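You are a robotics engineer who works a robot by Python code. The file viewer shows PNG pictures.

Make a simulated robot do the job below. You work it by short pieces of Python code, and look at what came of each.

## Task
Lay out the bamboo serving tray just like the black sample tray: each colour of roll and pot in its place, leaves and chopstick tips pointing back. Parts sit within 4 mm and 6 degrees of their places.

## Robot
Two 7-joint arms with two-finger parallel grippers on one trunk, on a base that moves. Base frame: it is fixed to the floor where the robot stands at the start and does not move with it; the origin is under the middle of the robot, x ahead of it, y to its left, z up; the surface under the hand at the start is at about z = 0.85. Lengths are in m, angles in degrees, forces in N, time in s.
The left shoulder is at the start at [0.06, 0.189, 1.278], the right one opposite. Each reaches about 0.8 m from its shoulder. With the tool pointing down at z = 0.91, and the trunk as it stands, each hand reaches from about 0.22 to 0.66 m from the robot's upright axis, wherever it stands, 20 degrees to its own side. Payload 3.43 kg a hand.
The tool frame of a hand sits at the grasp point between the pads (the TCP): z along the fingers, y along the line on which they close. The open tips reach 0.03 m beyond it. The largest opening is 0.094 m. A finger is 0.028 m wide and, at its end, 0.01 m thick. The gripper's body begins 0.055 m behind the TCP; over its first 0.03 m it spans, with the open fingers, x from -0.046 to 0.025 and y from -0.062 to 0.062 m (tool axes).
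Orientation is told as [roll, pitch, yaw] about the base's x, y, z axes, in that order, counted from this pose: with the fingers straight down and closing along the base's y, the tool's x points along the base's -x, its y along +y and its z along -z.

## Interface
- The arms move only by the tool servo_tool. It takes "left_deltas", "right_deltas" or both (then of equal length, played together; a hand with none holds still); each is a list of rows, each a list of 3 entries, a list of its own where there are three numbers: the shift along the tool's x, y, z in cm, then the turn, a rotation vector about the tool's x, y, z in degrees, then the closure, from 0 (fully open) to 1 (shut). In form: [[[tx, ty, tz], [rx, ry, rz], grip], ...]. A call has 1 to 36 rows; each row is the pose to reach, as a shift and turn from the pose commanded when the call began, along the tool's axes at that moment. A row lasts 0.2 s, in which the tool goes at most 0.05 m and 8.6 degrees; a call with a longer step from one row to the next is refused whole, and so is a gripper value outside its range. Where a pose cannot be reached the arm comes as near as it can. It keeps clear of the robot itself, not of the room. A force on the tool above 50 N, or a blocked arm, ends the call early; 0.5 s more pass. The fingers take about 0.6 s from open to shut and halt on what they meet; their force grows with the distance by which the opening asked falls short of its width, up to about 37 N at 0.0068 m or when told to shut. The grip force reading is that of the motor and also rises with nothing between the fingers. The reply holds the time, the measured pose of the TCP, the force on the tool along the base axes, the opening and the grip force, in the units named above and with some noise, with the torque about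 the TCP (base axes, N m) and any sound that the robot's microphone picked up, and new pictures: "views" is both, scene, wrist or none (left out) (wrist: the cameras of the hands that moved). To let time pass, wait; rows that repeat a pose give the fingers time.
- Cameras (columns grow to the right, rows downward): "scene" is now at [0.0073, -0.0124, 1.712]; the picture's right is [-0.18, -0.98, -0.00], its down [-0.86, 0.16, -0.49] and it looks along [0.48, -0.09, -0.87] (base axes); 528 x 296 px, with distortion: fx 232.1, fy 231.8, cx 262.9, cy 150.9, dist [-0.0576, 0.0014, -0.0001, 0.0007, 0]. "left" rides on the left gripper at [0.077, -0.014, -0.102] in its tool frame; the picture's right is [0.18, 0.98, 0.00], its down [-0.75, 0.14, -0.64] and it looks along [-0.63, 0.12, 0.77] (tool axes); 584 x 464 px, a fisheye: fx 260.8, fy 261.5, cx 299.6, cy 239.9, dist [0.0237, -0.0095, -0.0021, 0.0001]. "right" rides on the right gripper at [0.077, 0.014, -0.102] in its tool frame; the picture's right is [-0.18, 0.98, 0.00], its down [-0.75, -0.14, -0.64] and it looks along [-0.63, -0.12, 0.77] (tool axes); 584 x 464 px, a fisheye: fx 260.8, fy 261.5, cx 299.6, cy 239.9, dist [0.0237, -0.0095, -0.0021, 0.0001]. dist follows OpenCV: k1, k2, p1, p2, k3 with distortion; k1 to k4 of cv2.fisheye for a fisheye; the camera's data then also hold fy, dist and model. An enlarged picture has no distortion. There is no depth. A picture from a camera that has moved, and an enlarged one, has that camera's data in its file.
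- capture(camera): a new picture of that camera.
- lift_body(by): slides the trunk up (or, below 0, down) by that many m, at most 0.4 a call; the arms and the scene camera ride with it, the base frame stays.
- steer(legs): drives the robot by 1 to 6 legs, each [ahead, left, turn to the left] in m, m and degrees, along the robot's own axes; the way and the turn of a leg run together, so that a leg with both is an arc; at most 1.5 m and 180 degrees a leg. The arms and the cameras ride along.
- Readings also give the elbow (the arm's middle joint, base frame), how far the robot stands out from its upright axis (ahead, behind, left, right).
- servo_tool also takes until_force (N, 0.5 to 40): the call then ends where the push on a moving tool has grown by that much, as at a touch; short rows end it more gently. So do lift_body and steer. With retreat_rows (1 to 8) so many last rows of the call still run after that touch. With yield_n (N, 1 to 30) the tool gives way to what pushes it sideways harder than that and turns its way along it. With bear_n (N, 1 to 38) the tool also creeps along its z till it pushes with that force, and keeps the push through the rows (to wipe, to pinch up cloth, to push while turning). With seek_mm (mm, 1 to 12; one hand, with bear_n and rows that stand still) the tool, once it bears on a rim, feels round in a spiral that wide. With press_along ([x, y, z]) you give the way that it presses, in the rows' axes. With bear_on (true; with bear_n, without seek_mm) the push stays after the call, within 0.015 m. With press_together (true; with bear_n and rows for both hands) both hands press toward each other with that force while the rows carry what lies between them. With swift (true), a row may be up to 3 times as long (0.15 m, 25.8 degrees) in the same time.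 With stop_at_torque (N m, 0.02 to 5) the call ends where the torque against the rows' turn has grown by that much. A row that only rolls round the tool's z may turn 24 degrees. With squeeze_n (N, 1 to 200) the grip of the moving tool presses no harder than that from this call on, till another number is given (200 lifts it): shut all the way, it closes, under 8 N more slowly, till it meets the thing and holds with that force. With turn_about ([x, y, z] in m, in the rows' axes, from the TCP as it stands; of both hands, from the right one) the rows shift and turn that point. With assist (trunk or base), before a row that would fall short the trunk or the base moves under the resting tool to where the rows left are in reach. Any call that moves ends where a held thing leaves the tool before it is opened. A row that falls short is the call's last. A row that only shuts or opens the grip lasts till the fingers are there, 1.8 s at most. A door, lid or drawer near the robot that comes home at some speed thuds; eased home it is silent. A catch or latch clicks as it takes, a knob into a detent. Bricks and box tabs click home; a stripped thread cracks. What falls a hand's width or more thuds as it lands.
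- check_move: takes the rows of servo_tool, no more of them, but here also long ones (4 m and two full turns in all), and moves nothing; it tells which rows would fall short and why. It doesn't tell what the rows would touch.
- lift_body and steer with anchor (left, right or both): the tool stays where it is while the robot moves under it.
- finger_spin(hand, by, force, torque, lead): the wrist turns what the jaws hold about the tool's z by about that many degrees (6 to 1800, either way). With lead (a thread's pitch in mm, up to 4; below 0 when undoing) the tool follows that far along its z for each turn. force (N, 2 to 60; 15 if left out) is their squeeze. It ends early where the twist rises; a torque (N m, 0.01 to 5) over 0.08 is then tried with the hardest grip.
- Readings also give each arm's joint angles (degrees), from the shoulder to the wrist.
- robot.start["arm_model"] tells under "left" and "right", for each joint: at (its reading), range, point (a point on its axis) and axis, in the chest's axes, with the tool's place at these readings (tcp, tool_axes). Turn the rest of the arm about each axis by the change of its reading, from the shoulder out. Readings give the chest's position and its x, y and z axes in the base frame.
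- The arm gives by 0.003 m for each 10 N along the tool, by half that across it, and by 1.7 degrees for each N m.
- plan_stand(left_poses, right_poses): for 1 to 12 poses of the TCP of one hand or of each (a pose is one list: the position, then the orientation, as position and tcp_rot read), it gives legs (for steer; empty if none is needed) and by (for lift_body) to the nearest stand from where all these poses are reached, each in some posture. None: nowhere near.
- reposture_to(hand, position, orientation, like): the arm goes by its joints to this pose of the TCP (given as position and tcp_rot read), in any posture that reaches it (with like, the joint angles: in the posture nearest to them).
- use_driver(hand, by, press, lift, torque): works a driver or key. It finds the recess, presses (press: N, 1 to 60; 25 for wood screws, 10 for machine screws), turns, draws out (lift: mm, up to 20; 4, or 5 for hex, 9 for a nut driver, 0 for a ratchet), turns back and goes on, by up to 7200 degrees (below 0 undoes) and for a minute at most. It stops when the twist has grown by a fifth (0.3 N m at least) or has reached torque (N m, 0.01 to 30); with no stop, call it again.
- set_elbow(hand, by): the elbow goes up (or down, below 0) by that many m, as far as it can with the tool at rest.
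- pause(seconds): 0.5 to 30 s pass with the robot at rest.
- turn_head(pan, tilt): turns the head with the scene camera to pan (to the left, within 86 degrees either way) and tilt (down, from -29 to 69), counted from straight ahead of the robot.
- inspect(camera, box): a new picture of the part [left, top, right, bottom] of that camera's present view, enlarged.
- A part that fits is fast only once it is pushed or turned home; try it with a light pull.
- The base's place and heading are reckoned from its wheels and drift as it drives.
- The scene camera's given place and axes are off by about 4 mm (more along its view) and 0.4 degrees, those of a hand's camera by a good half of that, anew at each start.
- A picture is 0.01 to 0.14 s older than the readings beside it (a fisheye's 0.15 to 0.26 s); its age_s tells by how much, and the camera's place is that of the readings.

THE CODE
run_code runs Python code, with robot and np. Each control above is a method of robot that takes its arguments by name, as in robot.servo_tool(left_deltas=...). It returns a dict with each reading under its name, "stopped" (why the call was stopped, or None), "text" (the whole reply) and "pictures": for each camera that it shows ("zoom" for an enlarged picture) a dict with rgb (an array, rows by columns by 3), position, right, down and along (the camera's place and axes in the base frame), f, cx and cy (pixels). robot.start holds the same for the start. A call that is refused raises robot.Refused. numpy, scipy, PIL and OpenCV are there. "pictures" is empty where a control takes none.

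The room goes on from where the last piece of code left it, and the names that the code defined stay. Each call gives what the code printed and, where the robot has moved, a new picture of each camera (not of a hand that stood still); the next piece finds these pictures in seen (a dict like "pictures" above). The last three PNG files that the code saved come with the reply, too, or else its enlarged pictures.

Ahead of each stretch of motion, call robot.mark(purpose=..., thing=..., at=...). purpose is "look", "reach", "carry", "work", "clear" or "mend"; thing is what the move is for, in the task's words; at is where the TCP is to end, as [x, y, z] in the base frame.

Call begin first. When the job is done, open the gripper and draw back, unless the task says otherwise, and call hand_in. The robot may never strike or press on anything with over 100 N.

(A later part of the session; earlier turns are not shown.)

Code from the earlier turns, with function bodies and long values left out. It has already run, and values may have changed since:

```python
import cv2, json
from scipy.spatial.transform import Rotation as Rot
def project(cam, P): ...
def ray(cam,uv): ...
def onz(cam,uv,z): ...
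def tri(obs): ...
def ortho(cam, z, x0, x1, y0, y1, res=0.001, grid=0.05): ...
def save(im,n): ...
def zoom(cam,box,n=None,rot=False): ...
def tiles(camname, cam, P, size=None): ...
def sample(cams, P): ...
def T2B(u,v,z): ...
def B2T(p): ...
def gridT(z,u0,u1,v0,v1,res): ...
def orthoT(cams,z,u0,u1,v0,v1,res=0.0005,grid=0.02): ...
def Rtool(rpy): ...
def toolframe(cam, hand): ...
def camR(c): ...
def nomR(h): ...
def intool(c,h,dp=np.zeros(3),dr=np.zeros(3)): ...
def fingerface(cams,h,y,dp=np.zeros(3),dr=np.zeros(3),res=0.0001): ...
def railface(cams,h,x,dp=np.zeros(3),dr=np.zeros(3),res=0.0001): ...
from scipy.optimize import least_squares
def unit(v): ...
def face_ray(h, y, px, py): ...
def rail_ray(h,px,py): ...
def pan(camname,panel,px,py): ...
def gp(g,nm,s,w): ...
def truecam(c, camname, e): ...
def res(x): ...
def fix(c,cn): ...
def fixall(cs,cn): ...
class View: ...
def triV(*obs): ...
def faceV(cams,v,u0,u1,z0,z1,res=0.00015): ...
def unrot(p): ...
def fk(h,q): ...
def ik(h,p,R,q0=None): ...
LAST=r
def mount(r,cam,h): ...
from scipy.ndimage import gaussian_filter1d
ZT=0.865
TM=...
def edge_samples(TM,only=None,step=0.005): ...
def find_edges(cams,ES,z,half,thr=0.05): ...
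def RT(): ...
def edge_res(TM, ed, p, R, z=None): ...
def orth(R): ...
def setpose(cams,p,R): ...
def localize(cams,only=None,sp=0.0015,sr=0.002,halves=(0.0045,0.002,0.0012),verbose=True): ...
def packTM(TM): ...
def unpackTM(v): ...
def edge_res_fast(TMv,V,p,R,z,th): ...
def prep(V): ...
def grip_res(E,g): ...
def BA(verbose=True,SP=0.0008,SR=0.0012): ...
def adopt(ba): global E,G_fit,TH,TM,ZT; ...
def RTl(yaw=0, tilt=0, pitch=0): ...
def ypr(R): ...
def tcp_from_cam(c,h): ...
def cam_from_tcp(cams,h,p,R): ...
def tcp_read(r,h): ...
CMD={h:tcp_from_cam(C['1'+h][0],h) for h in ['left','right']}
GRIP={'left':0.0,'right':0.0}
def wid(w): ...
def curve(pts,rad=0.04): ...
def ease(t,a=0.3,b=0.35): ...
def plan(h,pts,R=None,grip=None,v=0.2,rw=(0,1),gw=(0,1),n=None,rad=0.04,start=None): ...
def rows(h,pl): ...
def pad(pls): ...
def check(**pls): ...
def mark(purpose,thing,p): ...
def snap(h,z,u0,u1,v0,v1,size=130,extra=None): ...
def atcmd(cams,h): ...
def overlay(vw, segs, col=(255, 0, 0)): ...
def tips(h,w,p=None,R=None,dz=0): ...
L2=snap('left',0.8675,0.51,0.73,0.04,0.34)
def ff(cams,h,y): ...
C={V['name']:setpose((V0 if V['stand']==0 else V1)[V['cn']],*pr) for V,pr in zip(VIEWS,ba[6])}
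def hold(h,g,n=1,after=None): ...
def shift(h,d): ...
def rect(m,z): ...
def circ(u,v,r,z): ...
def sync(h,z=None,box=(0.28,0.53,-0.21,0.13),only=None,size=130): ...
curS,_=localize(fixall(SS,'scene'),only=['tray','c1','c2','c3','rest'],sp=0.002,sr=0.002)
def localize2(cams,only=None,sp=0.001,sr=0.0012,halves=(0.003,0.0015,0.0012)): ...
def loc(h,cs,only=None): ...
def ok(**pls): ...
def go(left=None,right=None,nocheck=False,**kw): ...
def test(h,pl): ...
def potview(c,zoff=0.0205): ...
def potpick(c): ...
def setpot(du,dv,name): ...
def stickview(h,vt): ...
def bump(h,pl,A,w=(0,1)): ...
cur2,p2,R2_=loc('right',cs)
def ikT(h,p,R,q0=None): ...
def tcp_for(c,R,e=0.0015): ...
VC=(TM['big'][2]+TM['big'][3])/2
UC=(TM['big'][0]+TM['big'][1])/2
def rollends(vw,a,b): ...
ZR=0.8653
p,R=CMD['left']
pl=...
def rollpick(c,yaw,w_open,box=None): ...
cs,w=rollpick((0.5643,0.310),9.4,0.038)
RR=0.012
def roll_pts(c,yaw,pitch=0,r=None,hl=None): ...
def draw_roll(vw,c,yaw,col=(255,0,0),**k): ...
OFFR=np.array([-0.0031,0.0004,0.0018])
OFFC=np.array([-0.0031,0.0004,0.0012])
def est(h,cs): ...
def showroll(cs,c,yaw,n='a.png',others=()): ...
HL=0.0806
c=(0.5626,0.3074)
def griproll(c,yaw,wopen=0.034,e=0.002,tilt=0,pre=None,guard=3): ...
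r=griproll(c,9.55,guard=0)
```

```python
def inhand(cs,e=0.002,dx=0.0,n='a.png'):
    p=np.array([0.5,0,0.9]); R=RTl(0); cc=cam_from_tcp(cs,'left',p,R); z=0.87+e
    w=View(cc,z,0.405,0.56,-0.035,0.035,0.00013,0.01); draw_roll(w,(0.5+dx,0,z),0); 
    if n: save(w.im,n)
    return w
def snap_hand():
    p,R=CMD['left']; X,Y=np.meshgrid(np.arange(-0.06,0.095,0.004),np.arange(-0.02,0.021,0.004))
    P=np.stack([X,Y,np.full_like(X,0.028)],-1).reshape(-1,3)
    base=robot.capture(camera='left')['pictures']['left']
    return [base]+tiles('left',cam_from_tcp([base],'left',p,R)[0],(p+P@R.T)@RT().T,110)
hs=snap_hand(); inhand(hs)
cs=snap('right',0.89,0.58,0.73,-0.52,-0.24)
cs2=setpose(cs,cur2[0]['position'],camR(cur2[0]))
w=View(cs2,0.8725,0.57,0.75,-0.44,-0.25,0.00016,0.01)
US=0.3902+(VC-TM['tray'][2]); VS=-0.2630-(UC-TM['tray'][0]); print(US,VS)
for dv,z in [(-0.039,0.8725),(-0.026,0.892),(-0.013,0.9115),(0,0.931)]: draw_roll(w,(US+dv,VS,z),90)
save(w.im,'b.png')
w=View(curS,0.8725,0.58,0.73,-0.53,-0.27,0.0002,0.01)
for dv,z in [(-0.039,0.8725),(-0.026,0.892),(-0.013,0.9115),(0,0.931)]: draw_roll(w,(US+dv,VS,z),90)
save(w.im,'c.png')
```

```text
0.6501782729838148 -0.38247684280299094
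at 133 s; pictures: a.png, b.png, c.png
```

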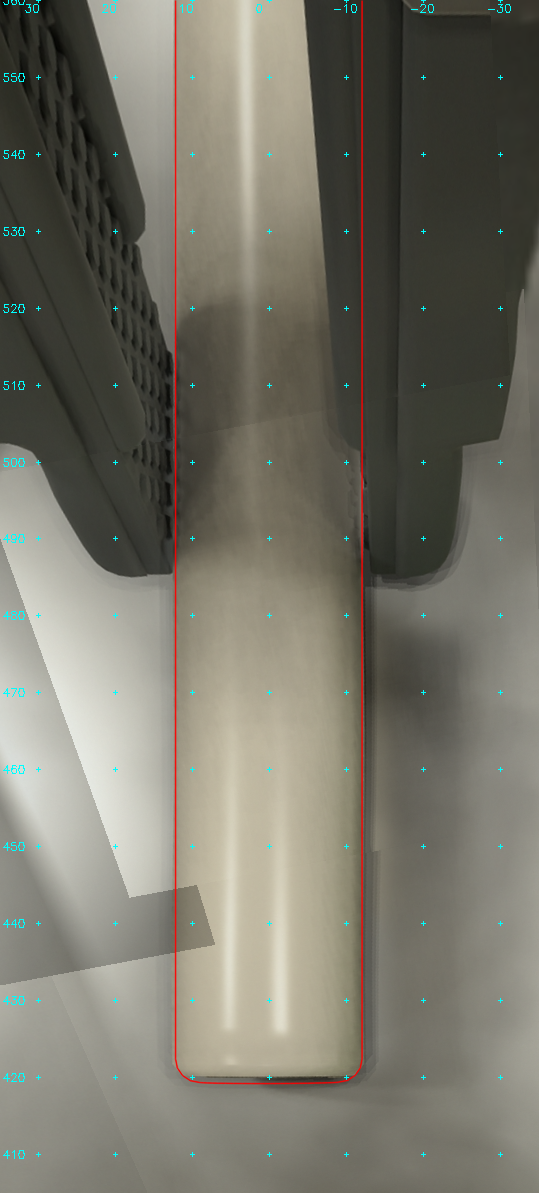

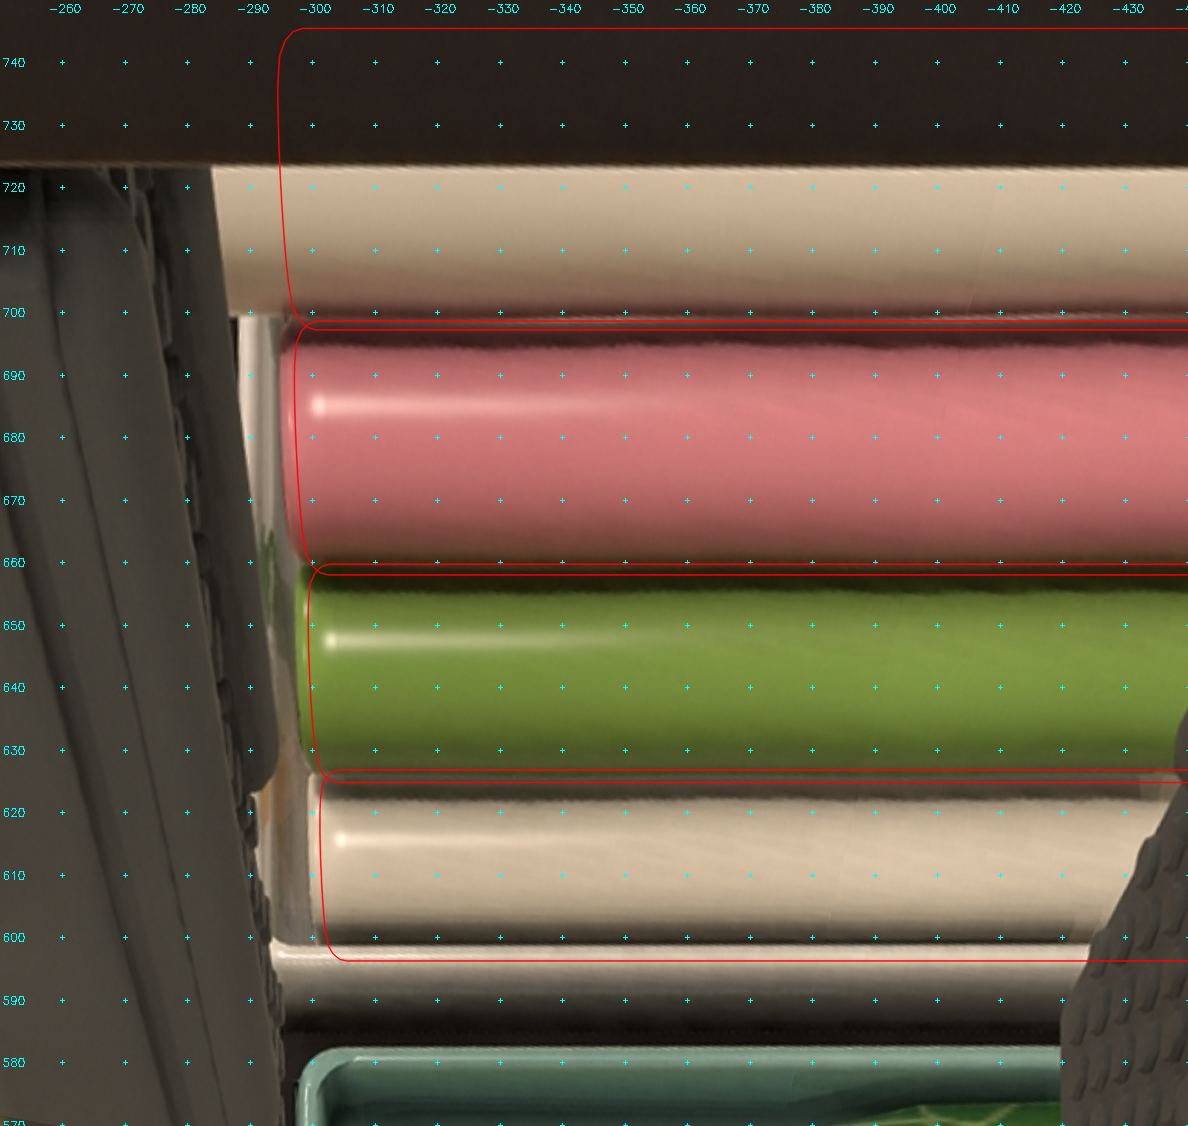

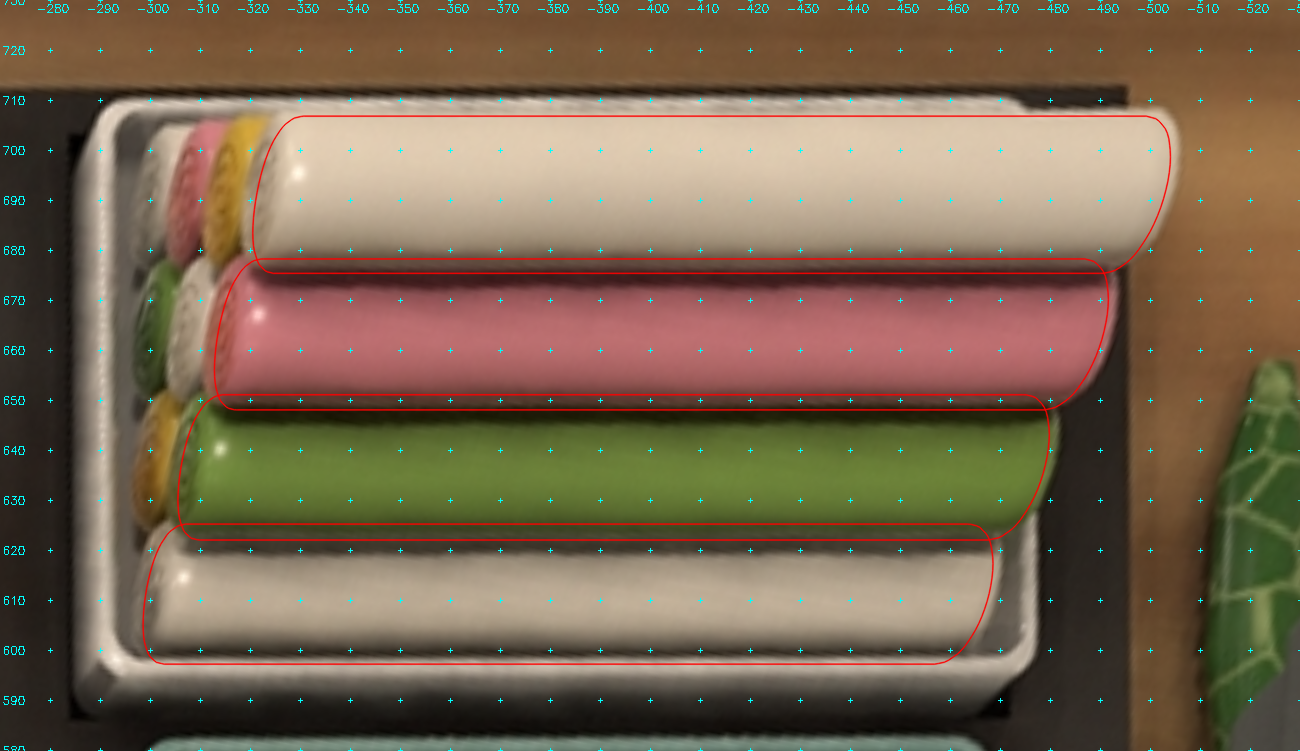

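```python
def sil(o,c,yaw,r,hl,zp):
    P=roll_pts(c,yaw,r=r,hl=hl); d=P-o; q=(o+d*((zp-o[2])/d[:,2])[:,None])[:,:2]
    return q
def sil_samples(o,c,yaw,r,hl,zp):
    q=sil(o,c,yaw,r,hl,zp); H=cv2.convexHull((q*1000).astype(np.float32))[:,0]/1000.; cen=H.mean(0); out=[]
    for a,b in zip(H,np.roll(H,-1,0)):
        l=np.linalg.norm(b-a)
        if l<0.0004: continue
        n=np.array([(b-a)[1],-(b-a)[0]])/l; n=n if n@((a+b)/2-cen)>0 else -n
        for t in (np.arange(max(1,int(l/0.008)))+0.5)/max(1,int(l/0.008)): out.append((a+(b-a)*t,n))
    return out
def colour_edges(cams,c,yaw,r,hl,half=0.003,zp=None):
    zp=zp or c[2]; o=B2T(cams[0]['position']); S=sil_samples(o,c,yaw,r,hl,zp); ss=np.arange(-half,half,0.0001)
    p=np.array([s[0] for s in S]); n=np.array([s[1] for s in S]); Q=p[:,None]+ss[None,:,None]*n[:,None]
    im=sample(cams,T2B(Q[...,0],Q[...,1],zp)).astype(float)
    f=np.log(im+10); g=np.linalg.norm(gaussian_filter1d(f,2.0,axis=1,order=1,mode='nearest'),axis=2); out=[]
    for i in range(len(S)):
        j=np.argmax(g[i])
        if 2<j<len(ss)-3 and g[i,j]>0.03: out.append((p[i]+ss[j]*n[i],n[i]))
    return o,zp,out
def sil_res(ob,c,yaw,r,hl):
    o,zp,pts=ob; q=sil(o,c,yaw,r,hl,zp); P=np.array([a for a,b in pts]); N=np.array([b for a,b in pts])
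    return (P*N).sum(1)-(q@N.T).max(0)
RO={'G1':[0.4589,0.2375,0.0],'Y1':[0.408,0.2035,0.1],'Y2':[0.4152,0.347,90.4],'G2':[0.3777,0.345,89.4],'P1':[0.3163,0.321,89.8]}
vws=[C['1left'],C['0left'],C['0right'],C['1right'],C['0scene']]
xx=np.r_[0.864,0.012,0.0815,np.ravel(list(RO.values()))]
for half in (0.003,0.0015):
    obs=[(k,colour_edges(vw,(xx[3+3*k],xx[4+3*k],xx[0]),xx[5+3*k],xx[1],xx[2],half)) for k in range(5) for vw in vws]
    obs=[o for o in obs if len(o[1][2])>5]
    f=lambda x: np.concatenate([sil_res(ob,(x[3+3*k],x[4+3*k],x[0]),x[5+3*k],x[1],x[2]) for k,ob in obs])/0.0004
    s=least_squares(f,xx,loss='cauchy',x_scale=np.r_[[0.001]*3,[0.001,0.001,0.5]*5],diff_step=1e-4); xx=s.x
    print('z r hl',xx[:3]*1000,'med',np.median(abs(s.fun))*0.4); print(xx[3:].reshape(-1,3))
save(np.zeros((8,8,3),np.uint8),'a.png')
```

```text
z r hl [866.2113  11.9692  82.3063] med 0.30159859528258726
[[ 0.4584  0.2368 -0.0253]
 [ 0.4086  0.2025  0.2469]
 [ 0.4153  0.3478 90.4658]
 [ 0.3781  0.346  89.4913]
 [ 0.3168  0.3227 89.9333]]
z r hl [866.3543  12.0178  82.4645] med 0.27466536253395457
[[ 0.4583  0.2368  0.0453]
 [ 0.4087  0.2025  0.3088]
 [ 0.4154  0.3481 90.4638]
 [ 0.3781  0.3463 89.5562]
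 [ 0.3169  0.3226 89.7571]]
at 133 s; pictures: a.png
```

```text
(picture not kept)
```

```python
RO={'G1':[0.4583,0.2368,0.0],'Y1':[0.4087,0.2025,0.3],'Y2':[0.4154,0.3481,90.4],'G2':[0.3781,0.3463,89.5],'P1':[0.3169,0.3226,89.8],'W1':[0.5635,0.3085,9.4],'W2':[0.5315,0.381,-11.7],'W3':[0.6205,0.457,-0.2],'W4':[0.4255,0.4585,-0.5],'P2':[0.685,0.3465,88.3]}
FIT={}
for k,v in RO.items():
    xx=np.r_[0.866,0.012,0.0822,v]
    for half in (0.003,0.0015):
        obs=[colour_edges(vw,(xx[3],xx[4],xx[0]),xx[5],xx[1],xx[2],half) for vw in vws+[C['1scene']]]
        obs=[o for o in obs if len(o[2])>5]
        f=lambda x: np.r_[np.concatenate([sil_res(ob,(x[3],x[4],x[0]),x[5],x[1],x[2]) for ob in obs])/0.0004,(x[0]-0.866)/0.001]
        s=least_squares(f,xx,loss='cauchy',x_scale=[0.001]*5+[0.5],diff_step=1e-4); xx=s.x
    print(k,np.round(xx[:5]*1000,1),round(xx[5],2),'med',round(np.median(abs(s.fun))*0.4,2)); FIT[k]=xx
ims=[]
for vw in (C['1left'],C['0right'],C['0left'],L2 and atcmd.__call__ and C['1scene']):
    w=View(vw,0.866,0.46,0.68,0.27,0.35,0.00025,0.01); x_=FIT['W1']; draw_roll(w,(x_[3],x_[4],x_[0]),x_[5],r=x_[1],hl=x_[2]); ims.append(w.im)
save(np.hstack(ims),'a.png')
```

```text
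G1 [866.4  12.   82.4 458.4 236.7] 0.22 med 0.23
Y1 [866.4  12.   82.5 408.7 202.5] 0.46 med 0.23
Y2 [866.6  12.   82.6 415.3 348. ] 90.46 med 0.26
G2 [866.8  12.2  82.4 378.1 345.9] 89.5 med 0.27
P1 [866.4  12.2  82.3 316.9 322.6] 89.76 med 0.27
W1 [865.9  11.9  82.8 563.2 308.4] 9.56 med 0.26
W2 [865.9  11.6  82.7 530.6 380.9] -12.21 med 0.26
W3 [865.   11.5  83.2 619.2 457.6] -0.83 med 0.31
W4 [866.4  11.9  82.6 425.6 458.2] -1.02 med 0.27
P2 [866.7  11.8  82.7 682.5 346.7] 87.47 med 0.3
at 133 s; pictures: a.png
```

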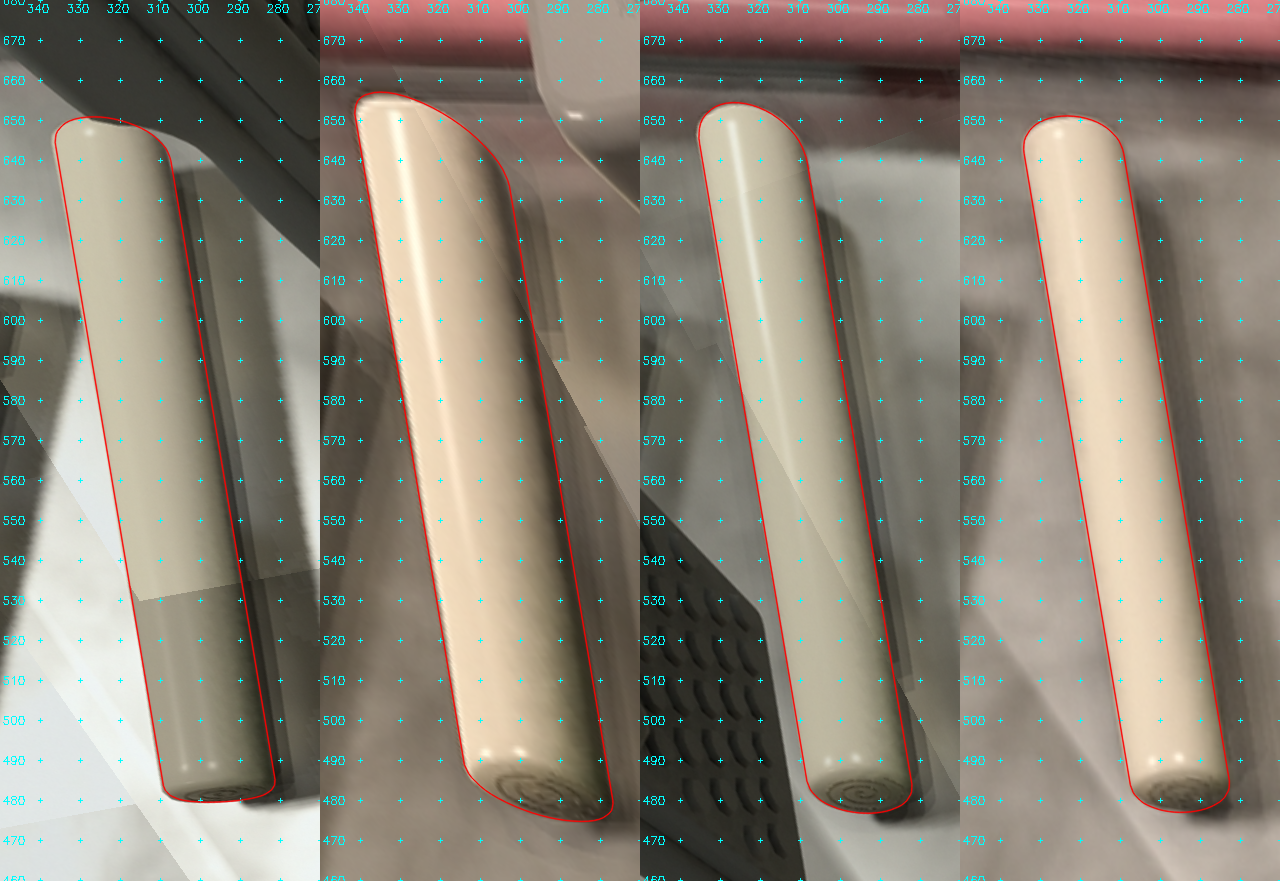

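```python
HL=0.0825; ZR=0.866; ZB=0.8735
def plan_pt(off,pts,R=None,grip=None,**k):
    p,R_=CMD['left']; off=np.array(off)
    pl=plan('left',pts,R,grip,start=(p+R_@off,R_,GRIP['left']),**k)
    return [(a-b@off,b,g) for a,b,g in pl]
def settle(pl,n=2): return pl+[pl[-1]]*n
off=np.array([-0.0024,0,0.0279])
p,R=CMD['left']; c0=p+R@off
tgt=np.array([UC,VC+0.039,ZB])
mark('carry','white roll (bottom row, left)',tgt-RTl(0,22)@off)
pl=plan_pt(off,[c0+[0,0,0.05],(tgt[0],tgt[1],0.916),tgt+[0,0,0.010]],RTl(0,22),v=0.17,rad=0.03,rw=(0.12,0.7))
r=go(left=settle(pl)); print(r['left_joint angles'])
PLACED=[]
def plateview(off,tgt,held=True,n='a.png',res=0.00016):
    cs=snap('left',ZT,0.28,0.53,-0.21,0.16,size=120); cur,p,R=loc('left',cs); pe,_=est('left',cs); CMD['left']=(p,R)
    c=p+R@off; yaw=ypr(R)[0]
    w=View(cur,tgt[2],0.295,0.495,-0.015,0.135,res,0.01)
    if held: draw_roll(w,c,yaw,(255,0,0)); print('held centre',np.round(c*1000,1),'to go',np.round((tgt-c)*1000,1))
    else: draw_roll(w,tgt,0,(255,0,0))
    for q in PLACED: draw_roll(w,q,0,(0,0,255))
    overlay(w,[rect([UC-0.0933,UC+0.0933,VC-0.0573,VC+0.0573],0.876)],(0,255,0))
    save(w.im,n); return cur,c
cur,c=plateview(off,tgt)
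```

```text
t 136.5 left at [401.2  83.1 910.2] err [ 1.1 -1.6  0.8] ypr [ 0.01 22.    0.22] F [0.4, 0.1, 0.0] w 0.0245 gf 10.6 chest z 1.271
["left joints allow a turn about the tool's z of: [280.0, -110.0]"]
[-37.8, 19.9, 82.1, 63.6, -32.5, 32.8, 68.5]
loc n 172 med|e| 0.07 dp [ 0.4  0.2 -1. ] dr [ 0.04 -0.02 -0.  ] | left true tcp [397.6  82.9 910.3] [ 0.02 21.87  0.25] true-cmd [-2.5 -1.7  0.9]
est [397.7  83.6 911.8] [ 0.01 21.92  0.24] est-cmd [-2.4 -1.   2.5] spread [ 0.8 -0.3  0.3]
held centre [399.9  93.3 884.4] to go [  2.6   1.8 -10.9]
at 137 s; pictures: scene, left, a.png
```

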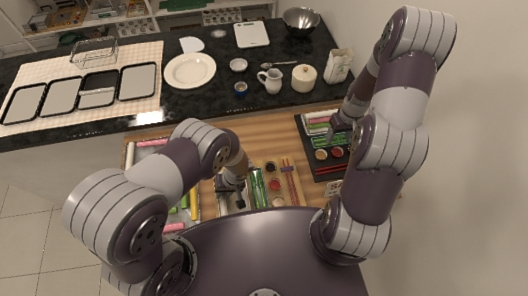

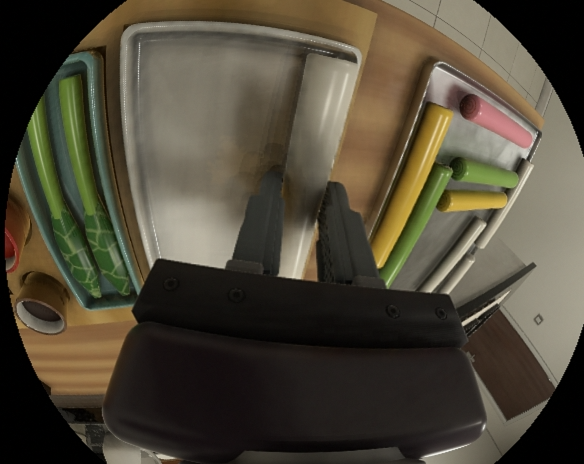

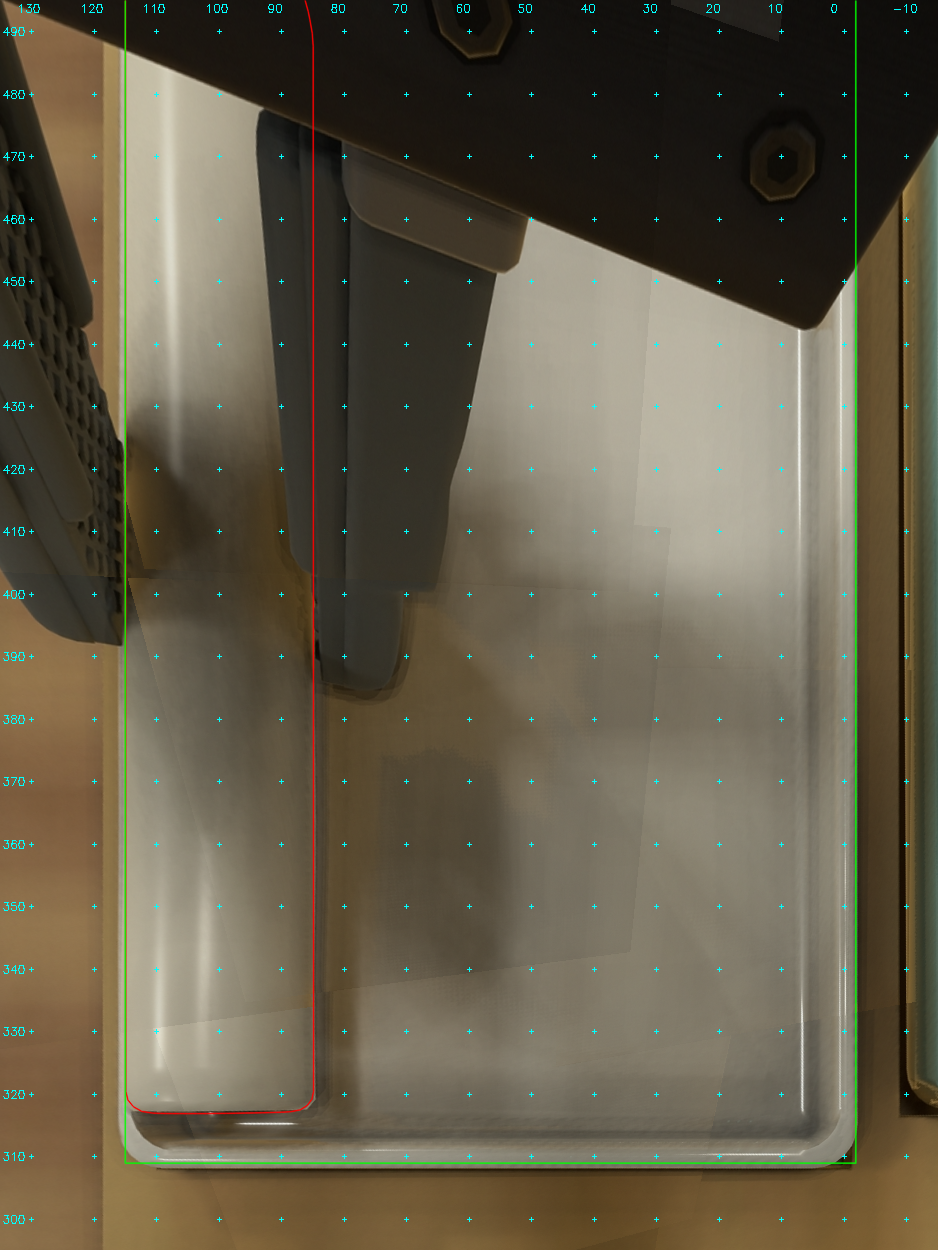

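```python
def lower(off,tgt,R=None,over=0.001,f=2.0):
    p,R0_=CMD['left']; R=R0_ if R is None else R; c=p+R0_@off
    pl=plan_pt(off,[np.r_[tgt[:2],min(c[2],tgt[2]+0.004)]],R,v=0.02)
    z0=min(c[2],tgt[2]+0.004); n=max(1,int(np.ceil((z0-tgt[2]+over)/0.0013)))
    for z in np.linspace(z0,tgt[2]-over,n+1)[1:]: pl.append((np.r_[tgt[:2],z]-R@off,R,GRIP['left']))
    r=go(left=pl,until_force=f,views='none')
    if r['stopped']:
        zz=tcp_read(r,'left')[0][2]+OFFR[2]; CMD['left']=(np.r_[pl[-1][0][:2],zz],R)
    print('roll centre z about',(tcp_read(r,'left')[0]+OFFR+R@off)[2])
    return r
r=lower(off,tgt,RTl(0,22))
```

```text
t 138.4 left at [404.9  85.1 899.1] err [4.8 0.5 0.7] ypr [ 0.17 21.9  -0.22] F [0.3, -0.3, 0.2] w 0.0245 gf 10.5 chest z 1.271
STOPPED stopped in row 6 (left hand): the force on the tool changed by as much as was asked; the commanded pose now lies on the row's line, as far along as the tool got
["left joints allow a turn about the tool's z of: [280.0, -110.0]", "stopped in row 6 (left hand): the force on the tool changed by as much as was asked; the commanded pose now lies on the row's line, as far along as the tool got"]
roll centre z about 0.8750315704575866
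at 138 s; pictures: scene, left
```

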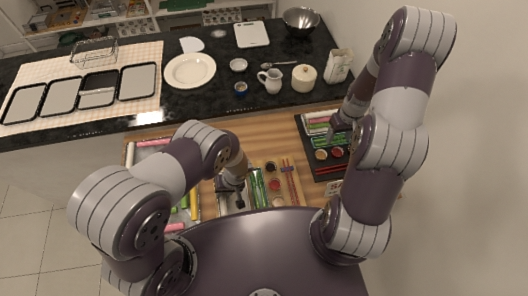

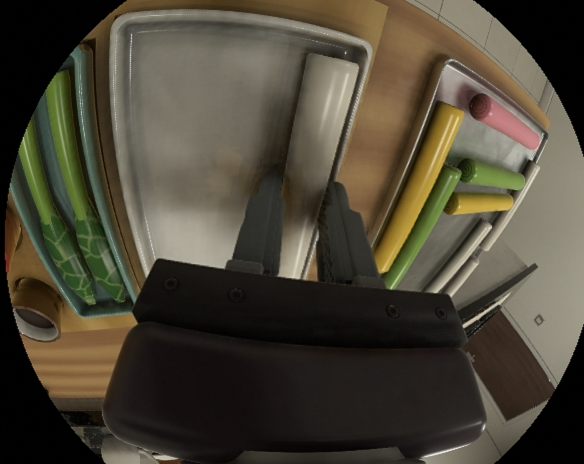

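```python
p,R=CMD['left']
mark('clear','white roll (bottom row, left)',p-R[:,2]*0.04)
r=go(left=hold('left',wid(0.0315),3))
cur,c=plateview(off,tgt,held=False)
```

```text
t 139.2 left at [405.4  84.6 899.4] err [ 5.3 -0.  -1.5] ypr [ 0.13 21.9  -0.11] F [0.1, -0.1, 0.1] w 0.0317 gf 0.0 chest z 1.271
["left joints allow a turn about the tool's z of: [280.0, -110.0]"]
loc n 158 med|e| 0.09 dp [-0.6  1.3  0.2] dr [-0.04 -0.06  0.05] | left true tcp [401.6  83.9 900.9] [ 0.17 21.93 -0.13] true-cmd [ 1.5 -0.7 -0. ]
est [402.2  84.3 901.2] [ 0.11 21.94 -0.09] est-cmd [ 2.1 -0.3  0.3] spread [0.1 1.3 0.1]
at 139 s; pictures: scene, left, a.png
```

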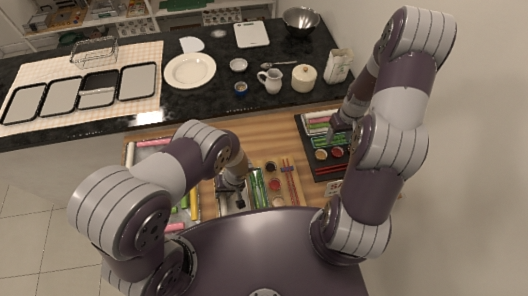

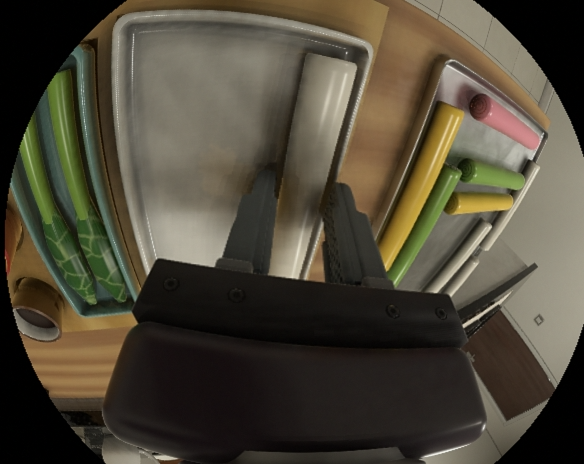

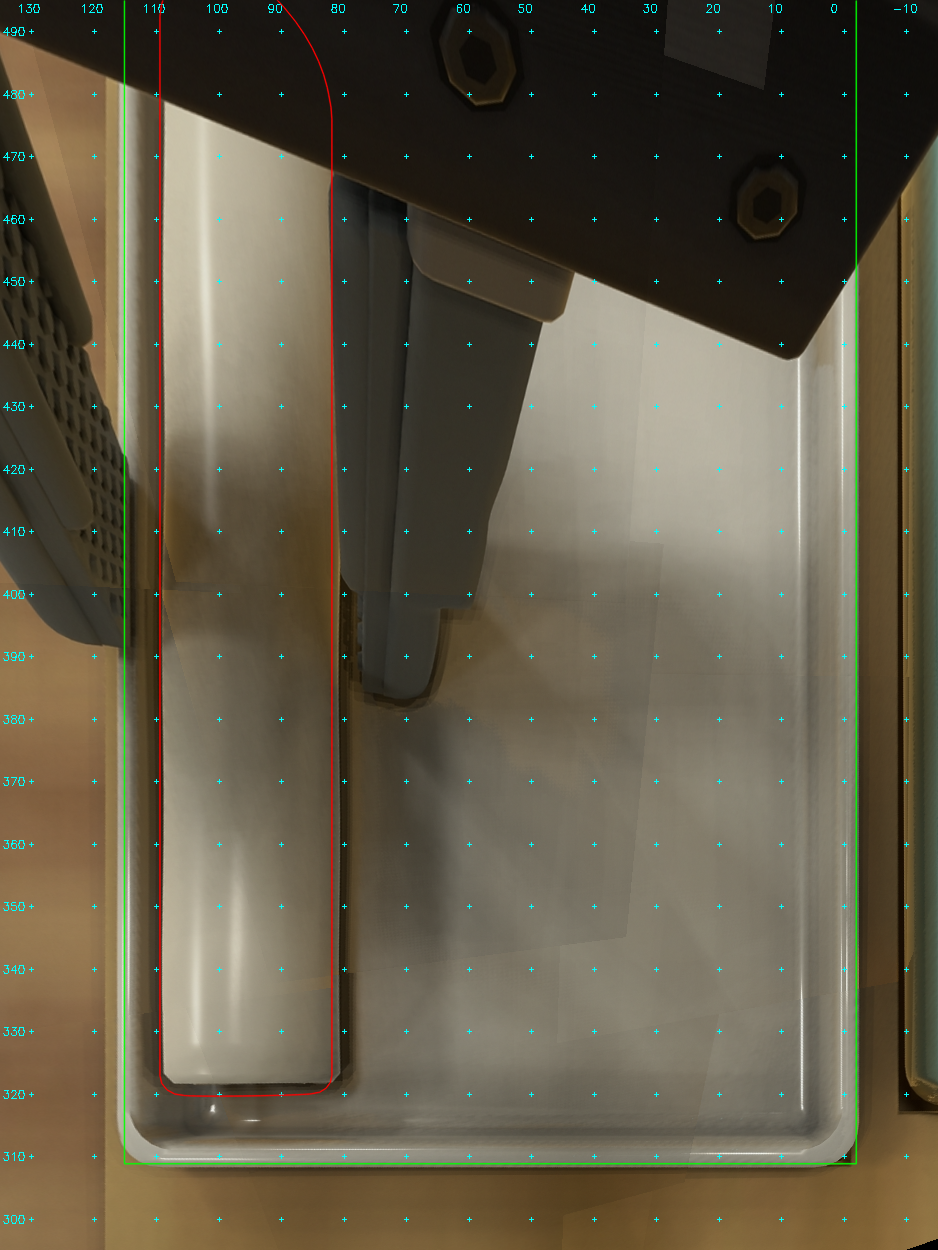

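```python
PLACED.append(np.array([UC+0.0019,VC+0.0382,ZB]))
OFF0=np.array([0,0,0.028])
def toroll(name,label,yaw,tilt,wopen,zs=0.93,rw=(0.15,0.9),up=0.03,dry=False,via=None,v=0.22):
    x_=FIT[name]; c=np.array([x_[3],x_[4],ZR]); R=RTl(yaw,tilt); p,Ra=CMD['left']; c0=p+Ra@OFF0
    hov=c-R[:,2]*0.028
    a=c0-Ra[:,2]*up; pts=[a,np.r_[a[:2]+0.25*(hov[:2]-a[:2]),max(zs,a[2])]]+(via or [])+[np.r_[(c-R[:,2]*0.05)[:2],0.916],hov]
    pl=settle(plan_pt(OFF0,pts,R,GRIP['left'],v=v,rad=0.025,rw=rw))
    k=max(3,len(pl)//3)
    if abs(wid(wopen)-GRIP['left'])*0.094>0.005: pl=[(a_,b_,g if i<k else wid(wopen)) for i,(a_,b_,g) in enumerate(pl)]
    if dry: print(len(pl),ok(left=pl),np.round(ikT('left',pl[-1][0],R,[20,20,70,90,0,15,60])[0])); return
    mark('reach',label,tcp_for(c,R,0.002))
    r=go(left=pl); print(r['left_joint angles'])
    d=np.array([np.cos(np.radians(yaw)),np.sin(np.radians(yaw))]); n=np.array([-d[1],d[0]]); ex=np.abs(d)*0.105+np.abs(n)*0.055
    cs=snap('left',ZR,c[0]-ex[0],c[0]+ex[0],c[1]-ex[1],c[1]+ex[1]); CMD['left']=est('left',cs)
    return cs
def fitroll(cs,name,yaw,others=()):
    cams=atcmd(cs,'left'); x_=FIT[name]; xx=np.array([x_[3],x_[4],yaw,ZR])
    for half in (0.004,0.002,0.001):
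        ob=colour_edges(cams,(xx[0],xx[1],xx[3]),xx[2],RR,HL,half)
        f=lambda x: np.r_[sil_res(ob,(x[0],x[1],x[3]),x[2],RR,HL)/0.0004,(x[3]-ZR)/0.001]
        s=least_squares(f,xx,loss='cauchy',x_scale=[0.001,0.001,0.5,0.001],diff_step=1e-4); xx=s.x
    print('roll',np.round(xx[:2]*1000,1),'yaw',round(xx[2],2),'z',round(xx[3]*1000,1),'vs earlier',np.round((xx[:2]-x_[3:5])*1000,1),'med',round(np.median(abs(s.fun))*0.4,2))
    d=np.array([np.cos(np.radians(yaw)),np.sin(np.radians(yaw))]); nn=np.array([-d[1],d[0]]); ex=np.abs(d)*0.105+np.abs(nn)*0.055
    w=View(cams,ZR,xx[0]-ex[0],xx[0]+ex[0],xx[1]-ex[1],xx[1]+ex[1],0.00018,0.01); draw_roll(w,(xx[0],xx[1],xx[3]),xx[2])
    for o in others: y=FIT[o]; draw_roll(w,(y[3]+xx[0]-x_[3],y[4]+xx[1]-x_[4],xx[3]),y[5],(0,0,255))
    save(w.im,'a.png'); return xx
toroll('G2','',89.5,-15,0.0315,dry=True)
```

```text
26 (True, 'every row is in reach') [ 46.  21.  67. 100. -30. -22.  73.]
at 139 s; pictures: scene
```

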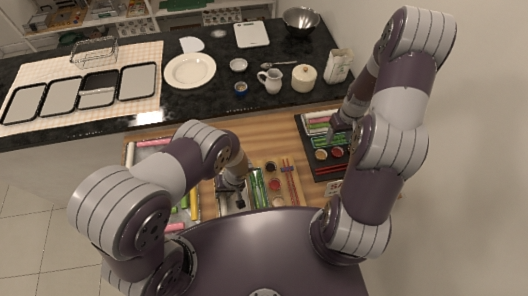

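```python
q0=LAST['left_joint angles']
for name,yaw,tilts in [('G2',89.5,(0,7)),('Y2',90.4,(7,12)),('P1',89.8,(10,20)),('G1',0,(0,-5,5)),('Y1',0,(0,-8,8)),('W2',-12,(0,)),('W3',-0.8,(8,)),('W4',-1,(0,8)),('P2',87.5,(0,-8))]:
    for t in tilts:
        x_=FIT[name]; R=RTl(yaw,t); q,e=ikT('left',tcp_for((x_[3],x_[4],ZR),R,0.002),R,[20,20,82,80,0,15,yaw-20]); print(name,t,np.round(q),round(e,1))
toroll('G2','',89.5,7,0.0315,dry=True)
save(np.zeros((8,8,3),np.uint8),'a.png')
```

```text
G2 0 [35. 18. 81. 75. -1.  6. 55.] 0.0
G2 7 [ 32.  21.  79.  70. -14.  16.  71.] 0.0
Y2 7 [ 29.  27.  73.  66. -10.  20.  71.] 0.0
Y2 12 [ 27.  31.  70.  63. -12.  27.  75.] 0.0
P1 10 [ 34.  10.  92.  73. -23.  14.  79.] 0.0
P1 20 [ 29.  21.  83.  70. -22.  26.  83.] 0.0
G1 0 [ 8. 23. 76. 70. -0. 11. -8.] 0.0
G1 -5 [ 12.  21.  82.  64.  18.  16. -30.] 0.0
G1 5 [  4.  17.  88.  60. -19.  16.  14.] 0.0
Y1 0 [ 2. 16. 83. 78. -0.  4. -1.] 0.0
Y1 -8 [ 10.  11.  92.  69.  40.  12. -49.] 0.0
Y1 8 [ -6.  11.  92.  70. -43.  12.  49.] 0.0
W2 0 [ 27.  43.  58.  52.  -0.  27. -39.] 0.0
W3 8 [ 27.  69.  33.  34. -11.  41. -20.] 0.0
W4 0 [ 45.  35.  65.  58.  -0.  21. -46.] 0.0
W4 8 [ 42.  29.  74.  56. -22.  16. -21.] 0.0
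P2 0 [17. 80. 19. 29. -0. 52. 71.] 0.0
P2 -8 [18. 69. 33. 34.  4. 37. 67.] 0.0
24 (True, 'every row is in reach') [ 32.  20.  71.  80. -14.  16.  72.]
at 139 s; pictures: scene, a.png
```

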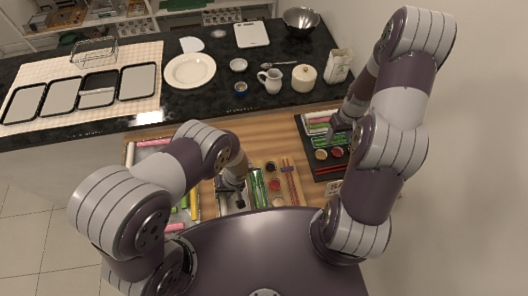

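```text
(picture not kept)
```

```python
cs=toroll('G2','green roll (bottom row)',89.5,5,0.0315)
xx=fitroll(cs,'G2',89.5,['Y2'])
```

```text
t 144.0 left at [385.4 348.1 919.5] err [ 2.5  2.2 -2.3] ypr [89.18  4.9   0.1 ] F [-0.1, -0.1, -0.7] w 0.0317 gf 0.1 chest z 1.2705
["left joints allow a turn about the tool's z of: [360.0, -110.0]"]
[32.9, 13.8, 79.0, 75.4, -9.4, 16.1, 65.8]
est [382.7 349.  921.9] [89.2   4.91  0.07] est-cmd [-0.3  3.1  0.1] spread [-0.8 -1.  -1.2]
roll [378.6 347.7] yaw 89.54 z 866.3 vs earlier [0.5 1.8] med 0.13
at 144 s; pictures: scene, left, a.png
```

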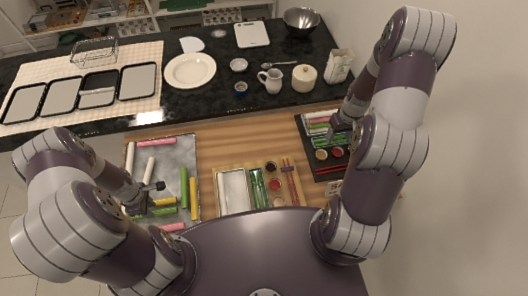

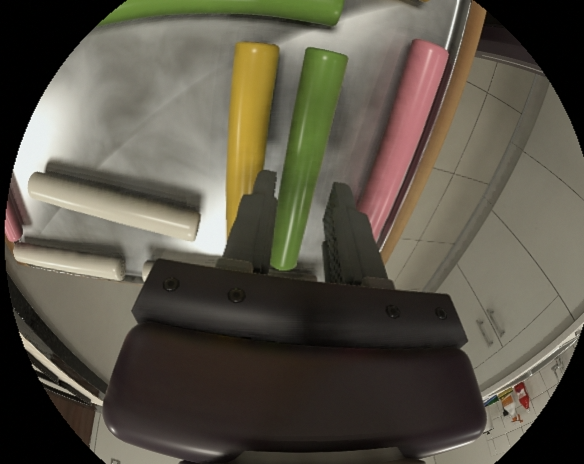

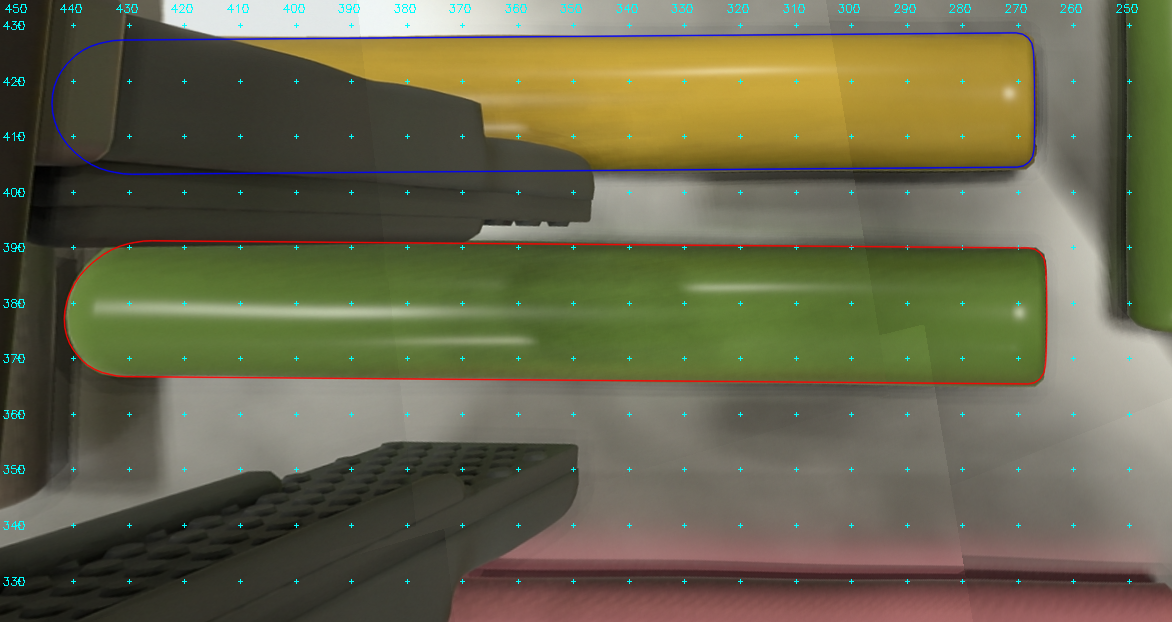

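```python
def grip2(xx,yaw,tilt,side=0.0,e=0.002,pre=None):
    R=RTl(yaw,tilt); c=np.array([xx[0],xx[1],ZR]); q=tcp_for(c,R,e)+R[:,1]*side
    pl=plan('left',(pre or [q-R[:,2]*0.016])+[q],R,v=0.035,rad=0.006,rw=(0,0.4))
    r=go(left=pl,until_force=2.5,views='none')
    if r['stopped']: return None
    r=go(left=hold('left',1.0,2),squeeze_n=8); print(r.get('left_mean force'))
    assert 0.021<r['left_gripper_width']<0.027
    return measure_hand()
def measure_hand():
    hs=snap_hand(); p,R=est('left',hs); e=(p[2]+0.03*R[2,2]-ZR)/R[2,2]
    cc=cam_from_tcp(hs,'left',np.array([0.5,0,0.9]),RTl(0)); xx=np.array([0.5,0,0,0.872])
    for half in (0.004,0.002,0.001):
        o,zp,pts=colour_edges(cc,(xx[0],xx[1],xx[3]),xx[2],RR,HL,half); ob=(o,zp,[a for a in pts if a[0][0]<0.482])
        f=lambda x: np.r_[sil_res(ob,(x[0],x[1],x[3]),x[2],RR,HL)/0.0003,x[1]/0.0003,x[2]/0.5,(x[3]-0.87-e)/0.001]
        xx=least_squares(f,xx,loss='cauchy',x_scale=[0.001,0.001,0.5,0.001],diff_step=1e-4).x
    print('e by readings %.1f'%(e*1000),'in hand: dx %.1f dy %.1f yaw %.2f e %.1f'%((xx[0]-0.5)*1000,xx[1]*1000,xx[2],(xx[3]-0.87)*1000))
    w=View(cc,xx[3],0.405,0.53,-0.035,0.035,0.00016,0.01); draw_roll(w,(xx[0],xx[1],xx[3]),xx[2]); save(w.im,'a.png')
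    return np.array([-(xx[0]-0.5),0,0.03-(xx[3]-0.87)])
off=grip2(xx,89.55,5,side=0.0022)
```

```text
t 145.9 left at [383.2 346.6 892.9] err [ 4.4 -1.1 -1.2] ypr [89.58  4.9   0.1 ] F [-0.4, -0.3, -0.1] w 0.0317 gf 0.0 chest z 1.2705
["left joints allow a turn about the tool's z of: [360.0, -100.0]"]
t 147.0 left at [383.1 346.9 893.3] err [ 4.2 -0.9 -0.8] ypr [89.58  5.    0.1 ] F [0.2, -1.0, 2.1] w 0.0248 gf 8.8 chest z 1.2705
["left joints allow a turn about the tool's z of: [360.0, -100.0]"]
[0.04, -0.27, 1.39]
est [379.8 347.3 895.7] [89.56  4.99  0.06] est-cmd [ 1.  -0.4  1.7] spread [ 0.3 -0.1 -1.3]
e by readings 0.1 in hand: dx 0.7 dy -0.0 yaw 0.00 e 1.9
at 147 s; pictures: scene, left, a.png
```

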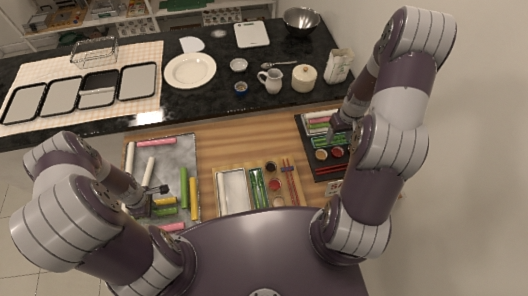

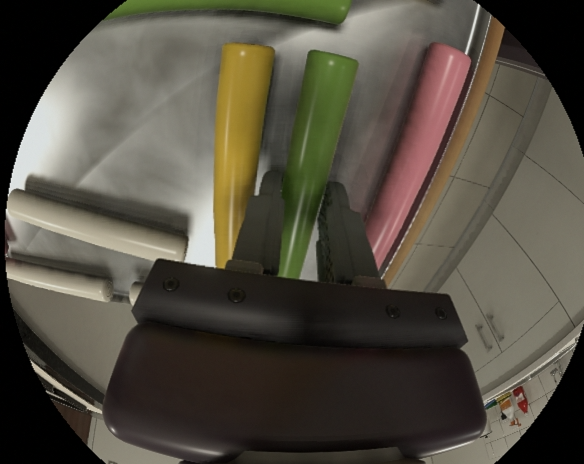

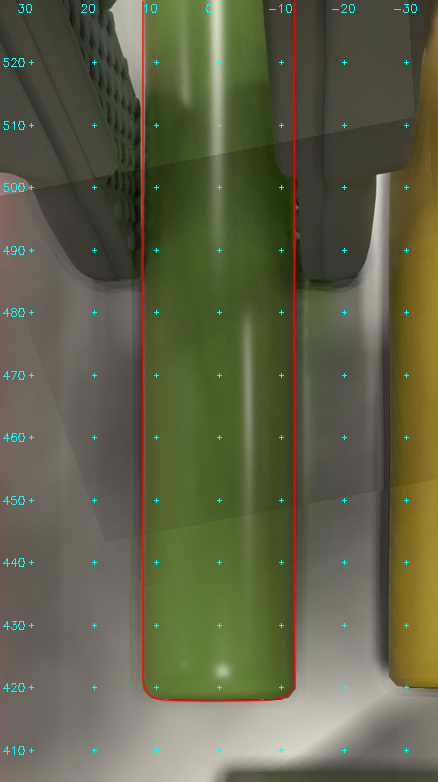

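```python
ZB=0.8745; PLACED[0][2]=ZB
def carry(off,tgt,tilt,label,zs=0.92,rw=(0.14,0.8),hov=0.010,dry=False,v=0.17):
    p,R=CMD['left']; c0=p+R@off; Rt=RTl(0,tilt)
    pl=settle(plan_pt(off,[np.r_[c0[:2],zs],(tgt[0],tgt[1],zs),tgt+[0,0,hov]],Rt,v=v,rad=0.028,rw=rw))
    if dry: print(len(pl),ok(left=pl)); return pl
    mark('carry',label,tgt-Rt@off)
    r=go(left=pl); print(r['left_joint angles']); assert not r['stopped']
    return r
off=np.array([-0.0007,0,0.0288])
tgt=np.array([UC,0.0685,ZB])
r=carry(off,tgt,30,'green roll (bottom row)',hov=0.012)
cur,c=plateview(off,tgt)
hs=snap_hand(); inhand(hs,0.0012,0.0007,'b.png')
```

```text
t 152.9 left at [405.3  53.6 909.6] err [ 3.5 -0.5 -1.8] ypr [ 0.39 30.    0.  ] F [0.0, -0.5, -0.5] w 0.0248 gf 8.7 chest z 1.2708
["left joints allow a turn about the tool's z of: [250.0, -100.0]"]
[-44.8, 31.9, 71.2, 59.6, -30.6, 43.9, 72.8]
loc n 124 med|e| 0.16 dp [ 0.5  1.2 -0.2] dr [ 0.02  0.03 -0.03] | left true tcp [403.2  52.5 910.9] [ 0.46 30.23 -0.19] true-cmd [ 1.4 -1.6 -0.5]
est [402.5  53.2 911.5] [ 0.45 30.1  -0.11] est-cmd [ 0.7 -0.9  0.1] spread [-0.5  1.6 -0.3]
held centre [403.9  67.  886.1] to go [ -1.4   1.5 -11.6]
at 153 s; pictures: scene, left, a.png, b.png
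```

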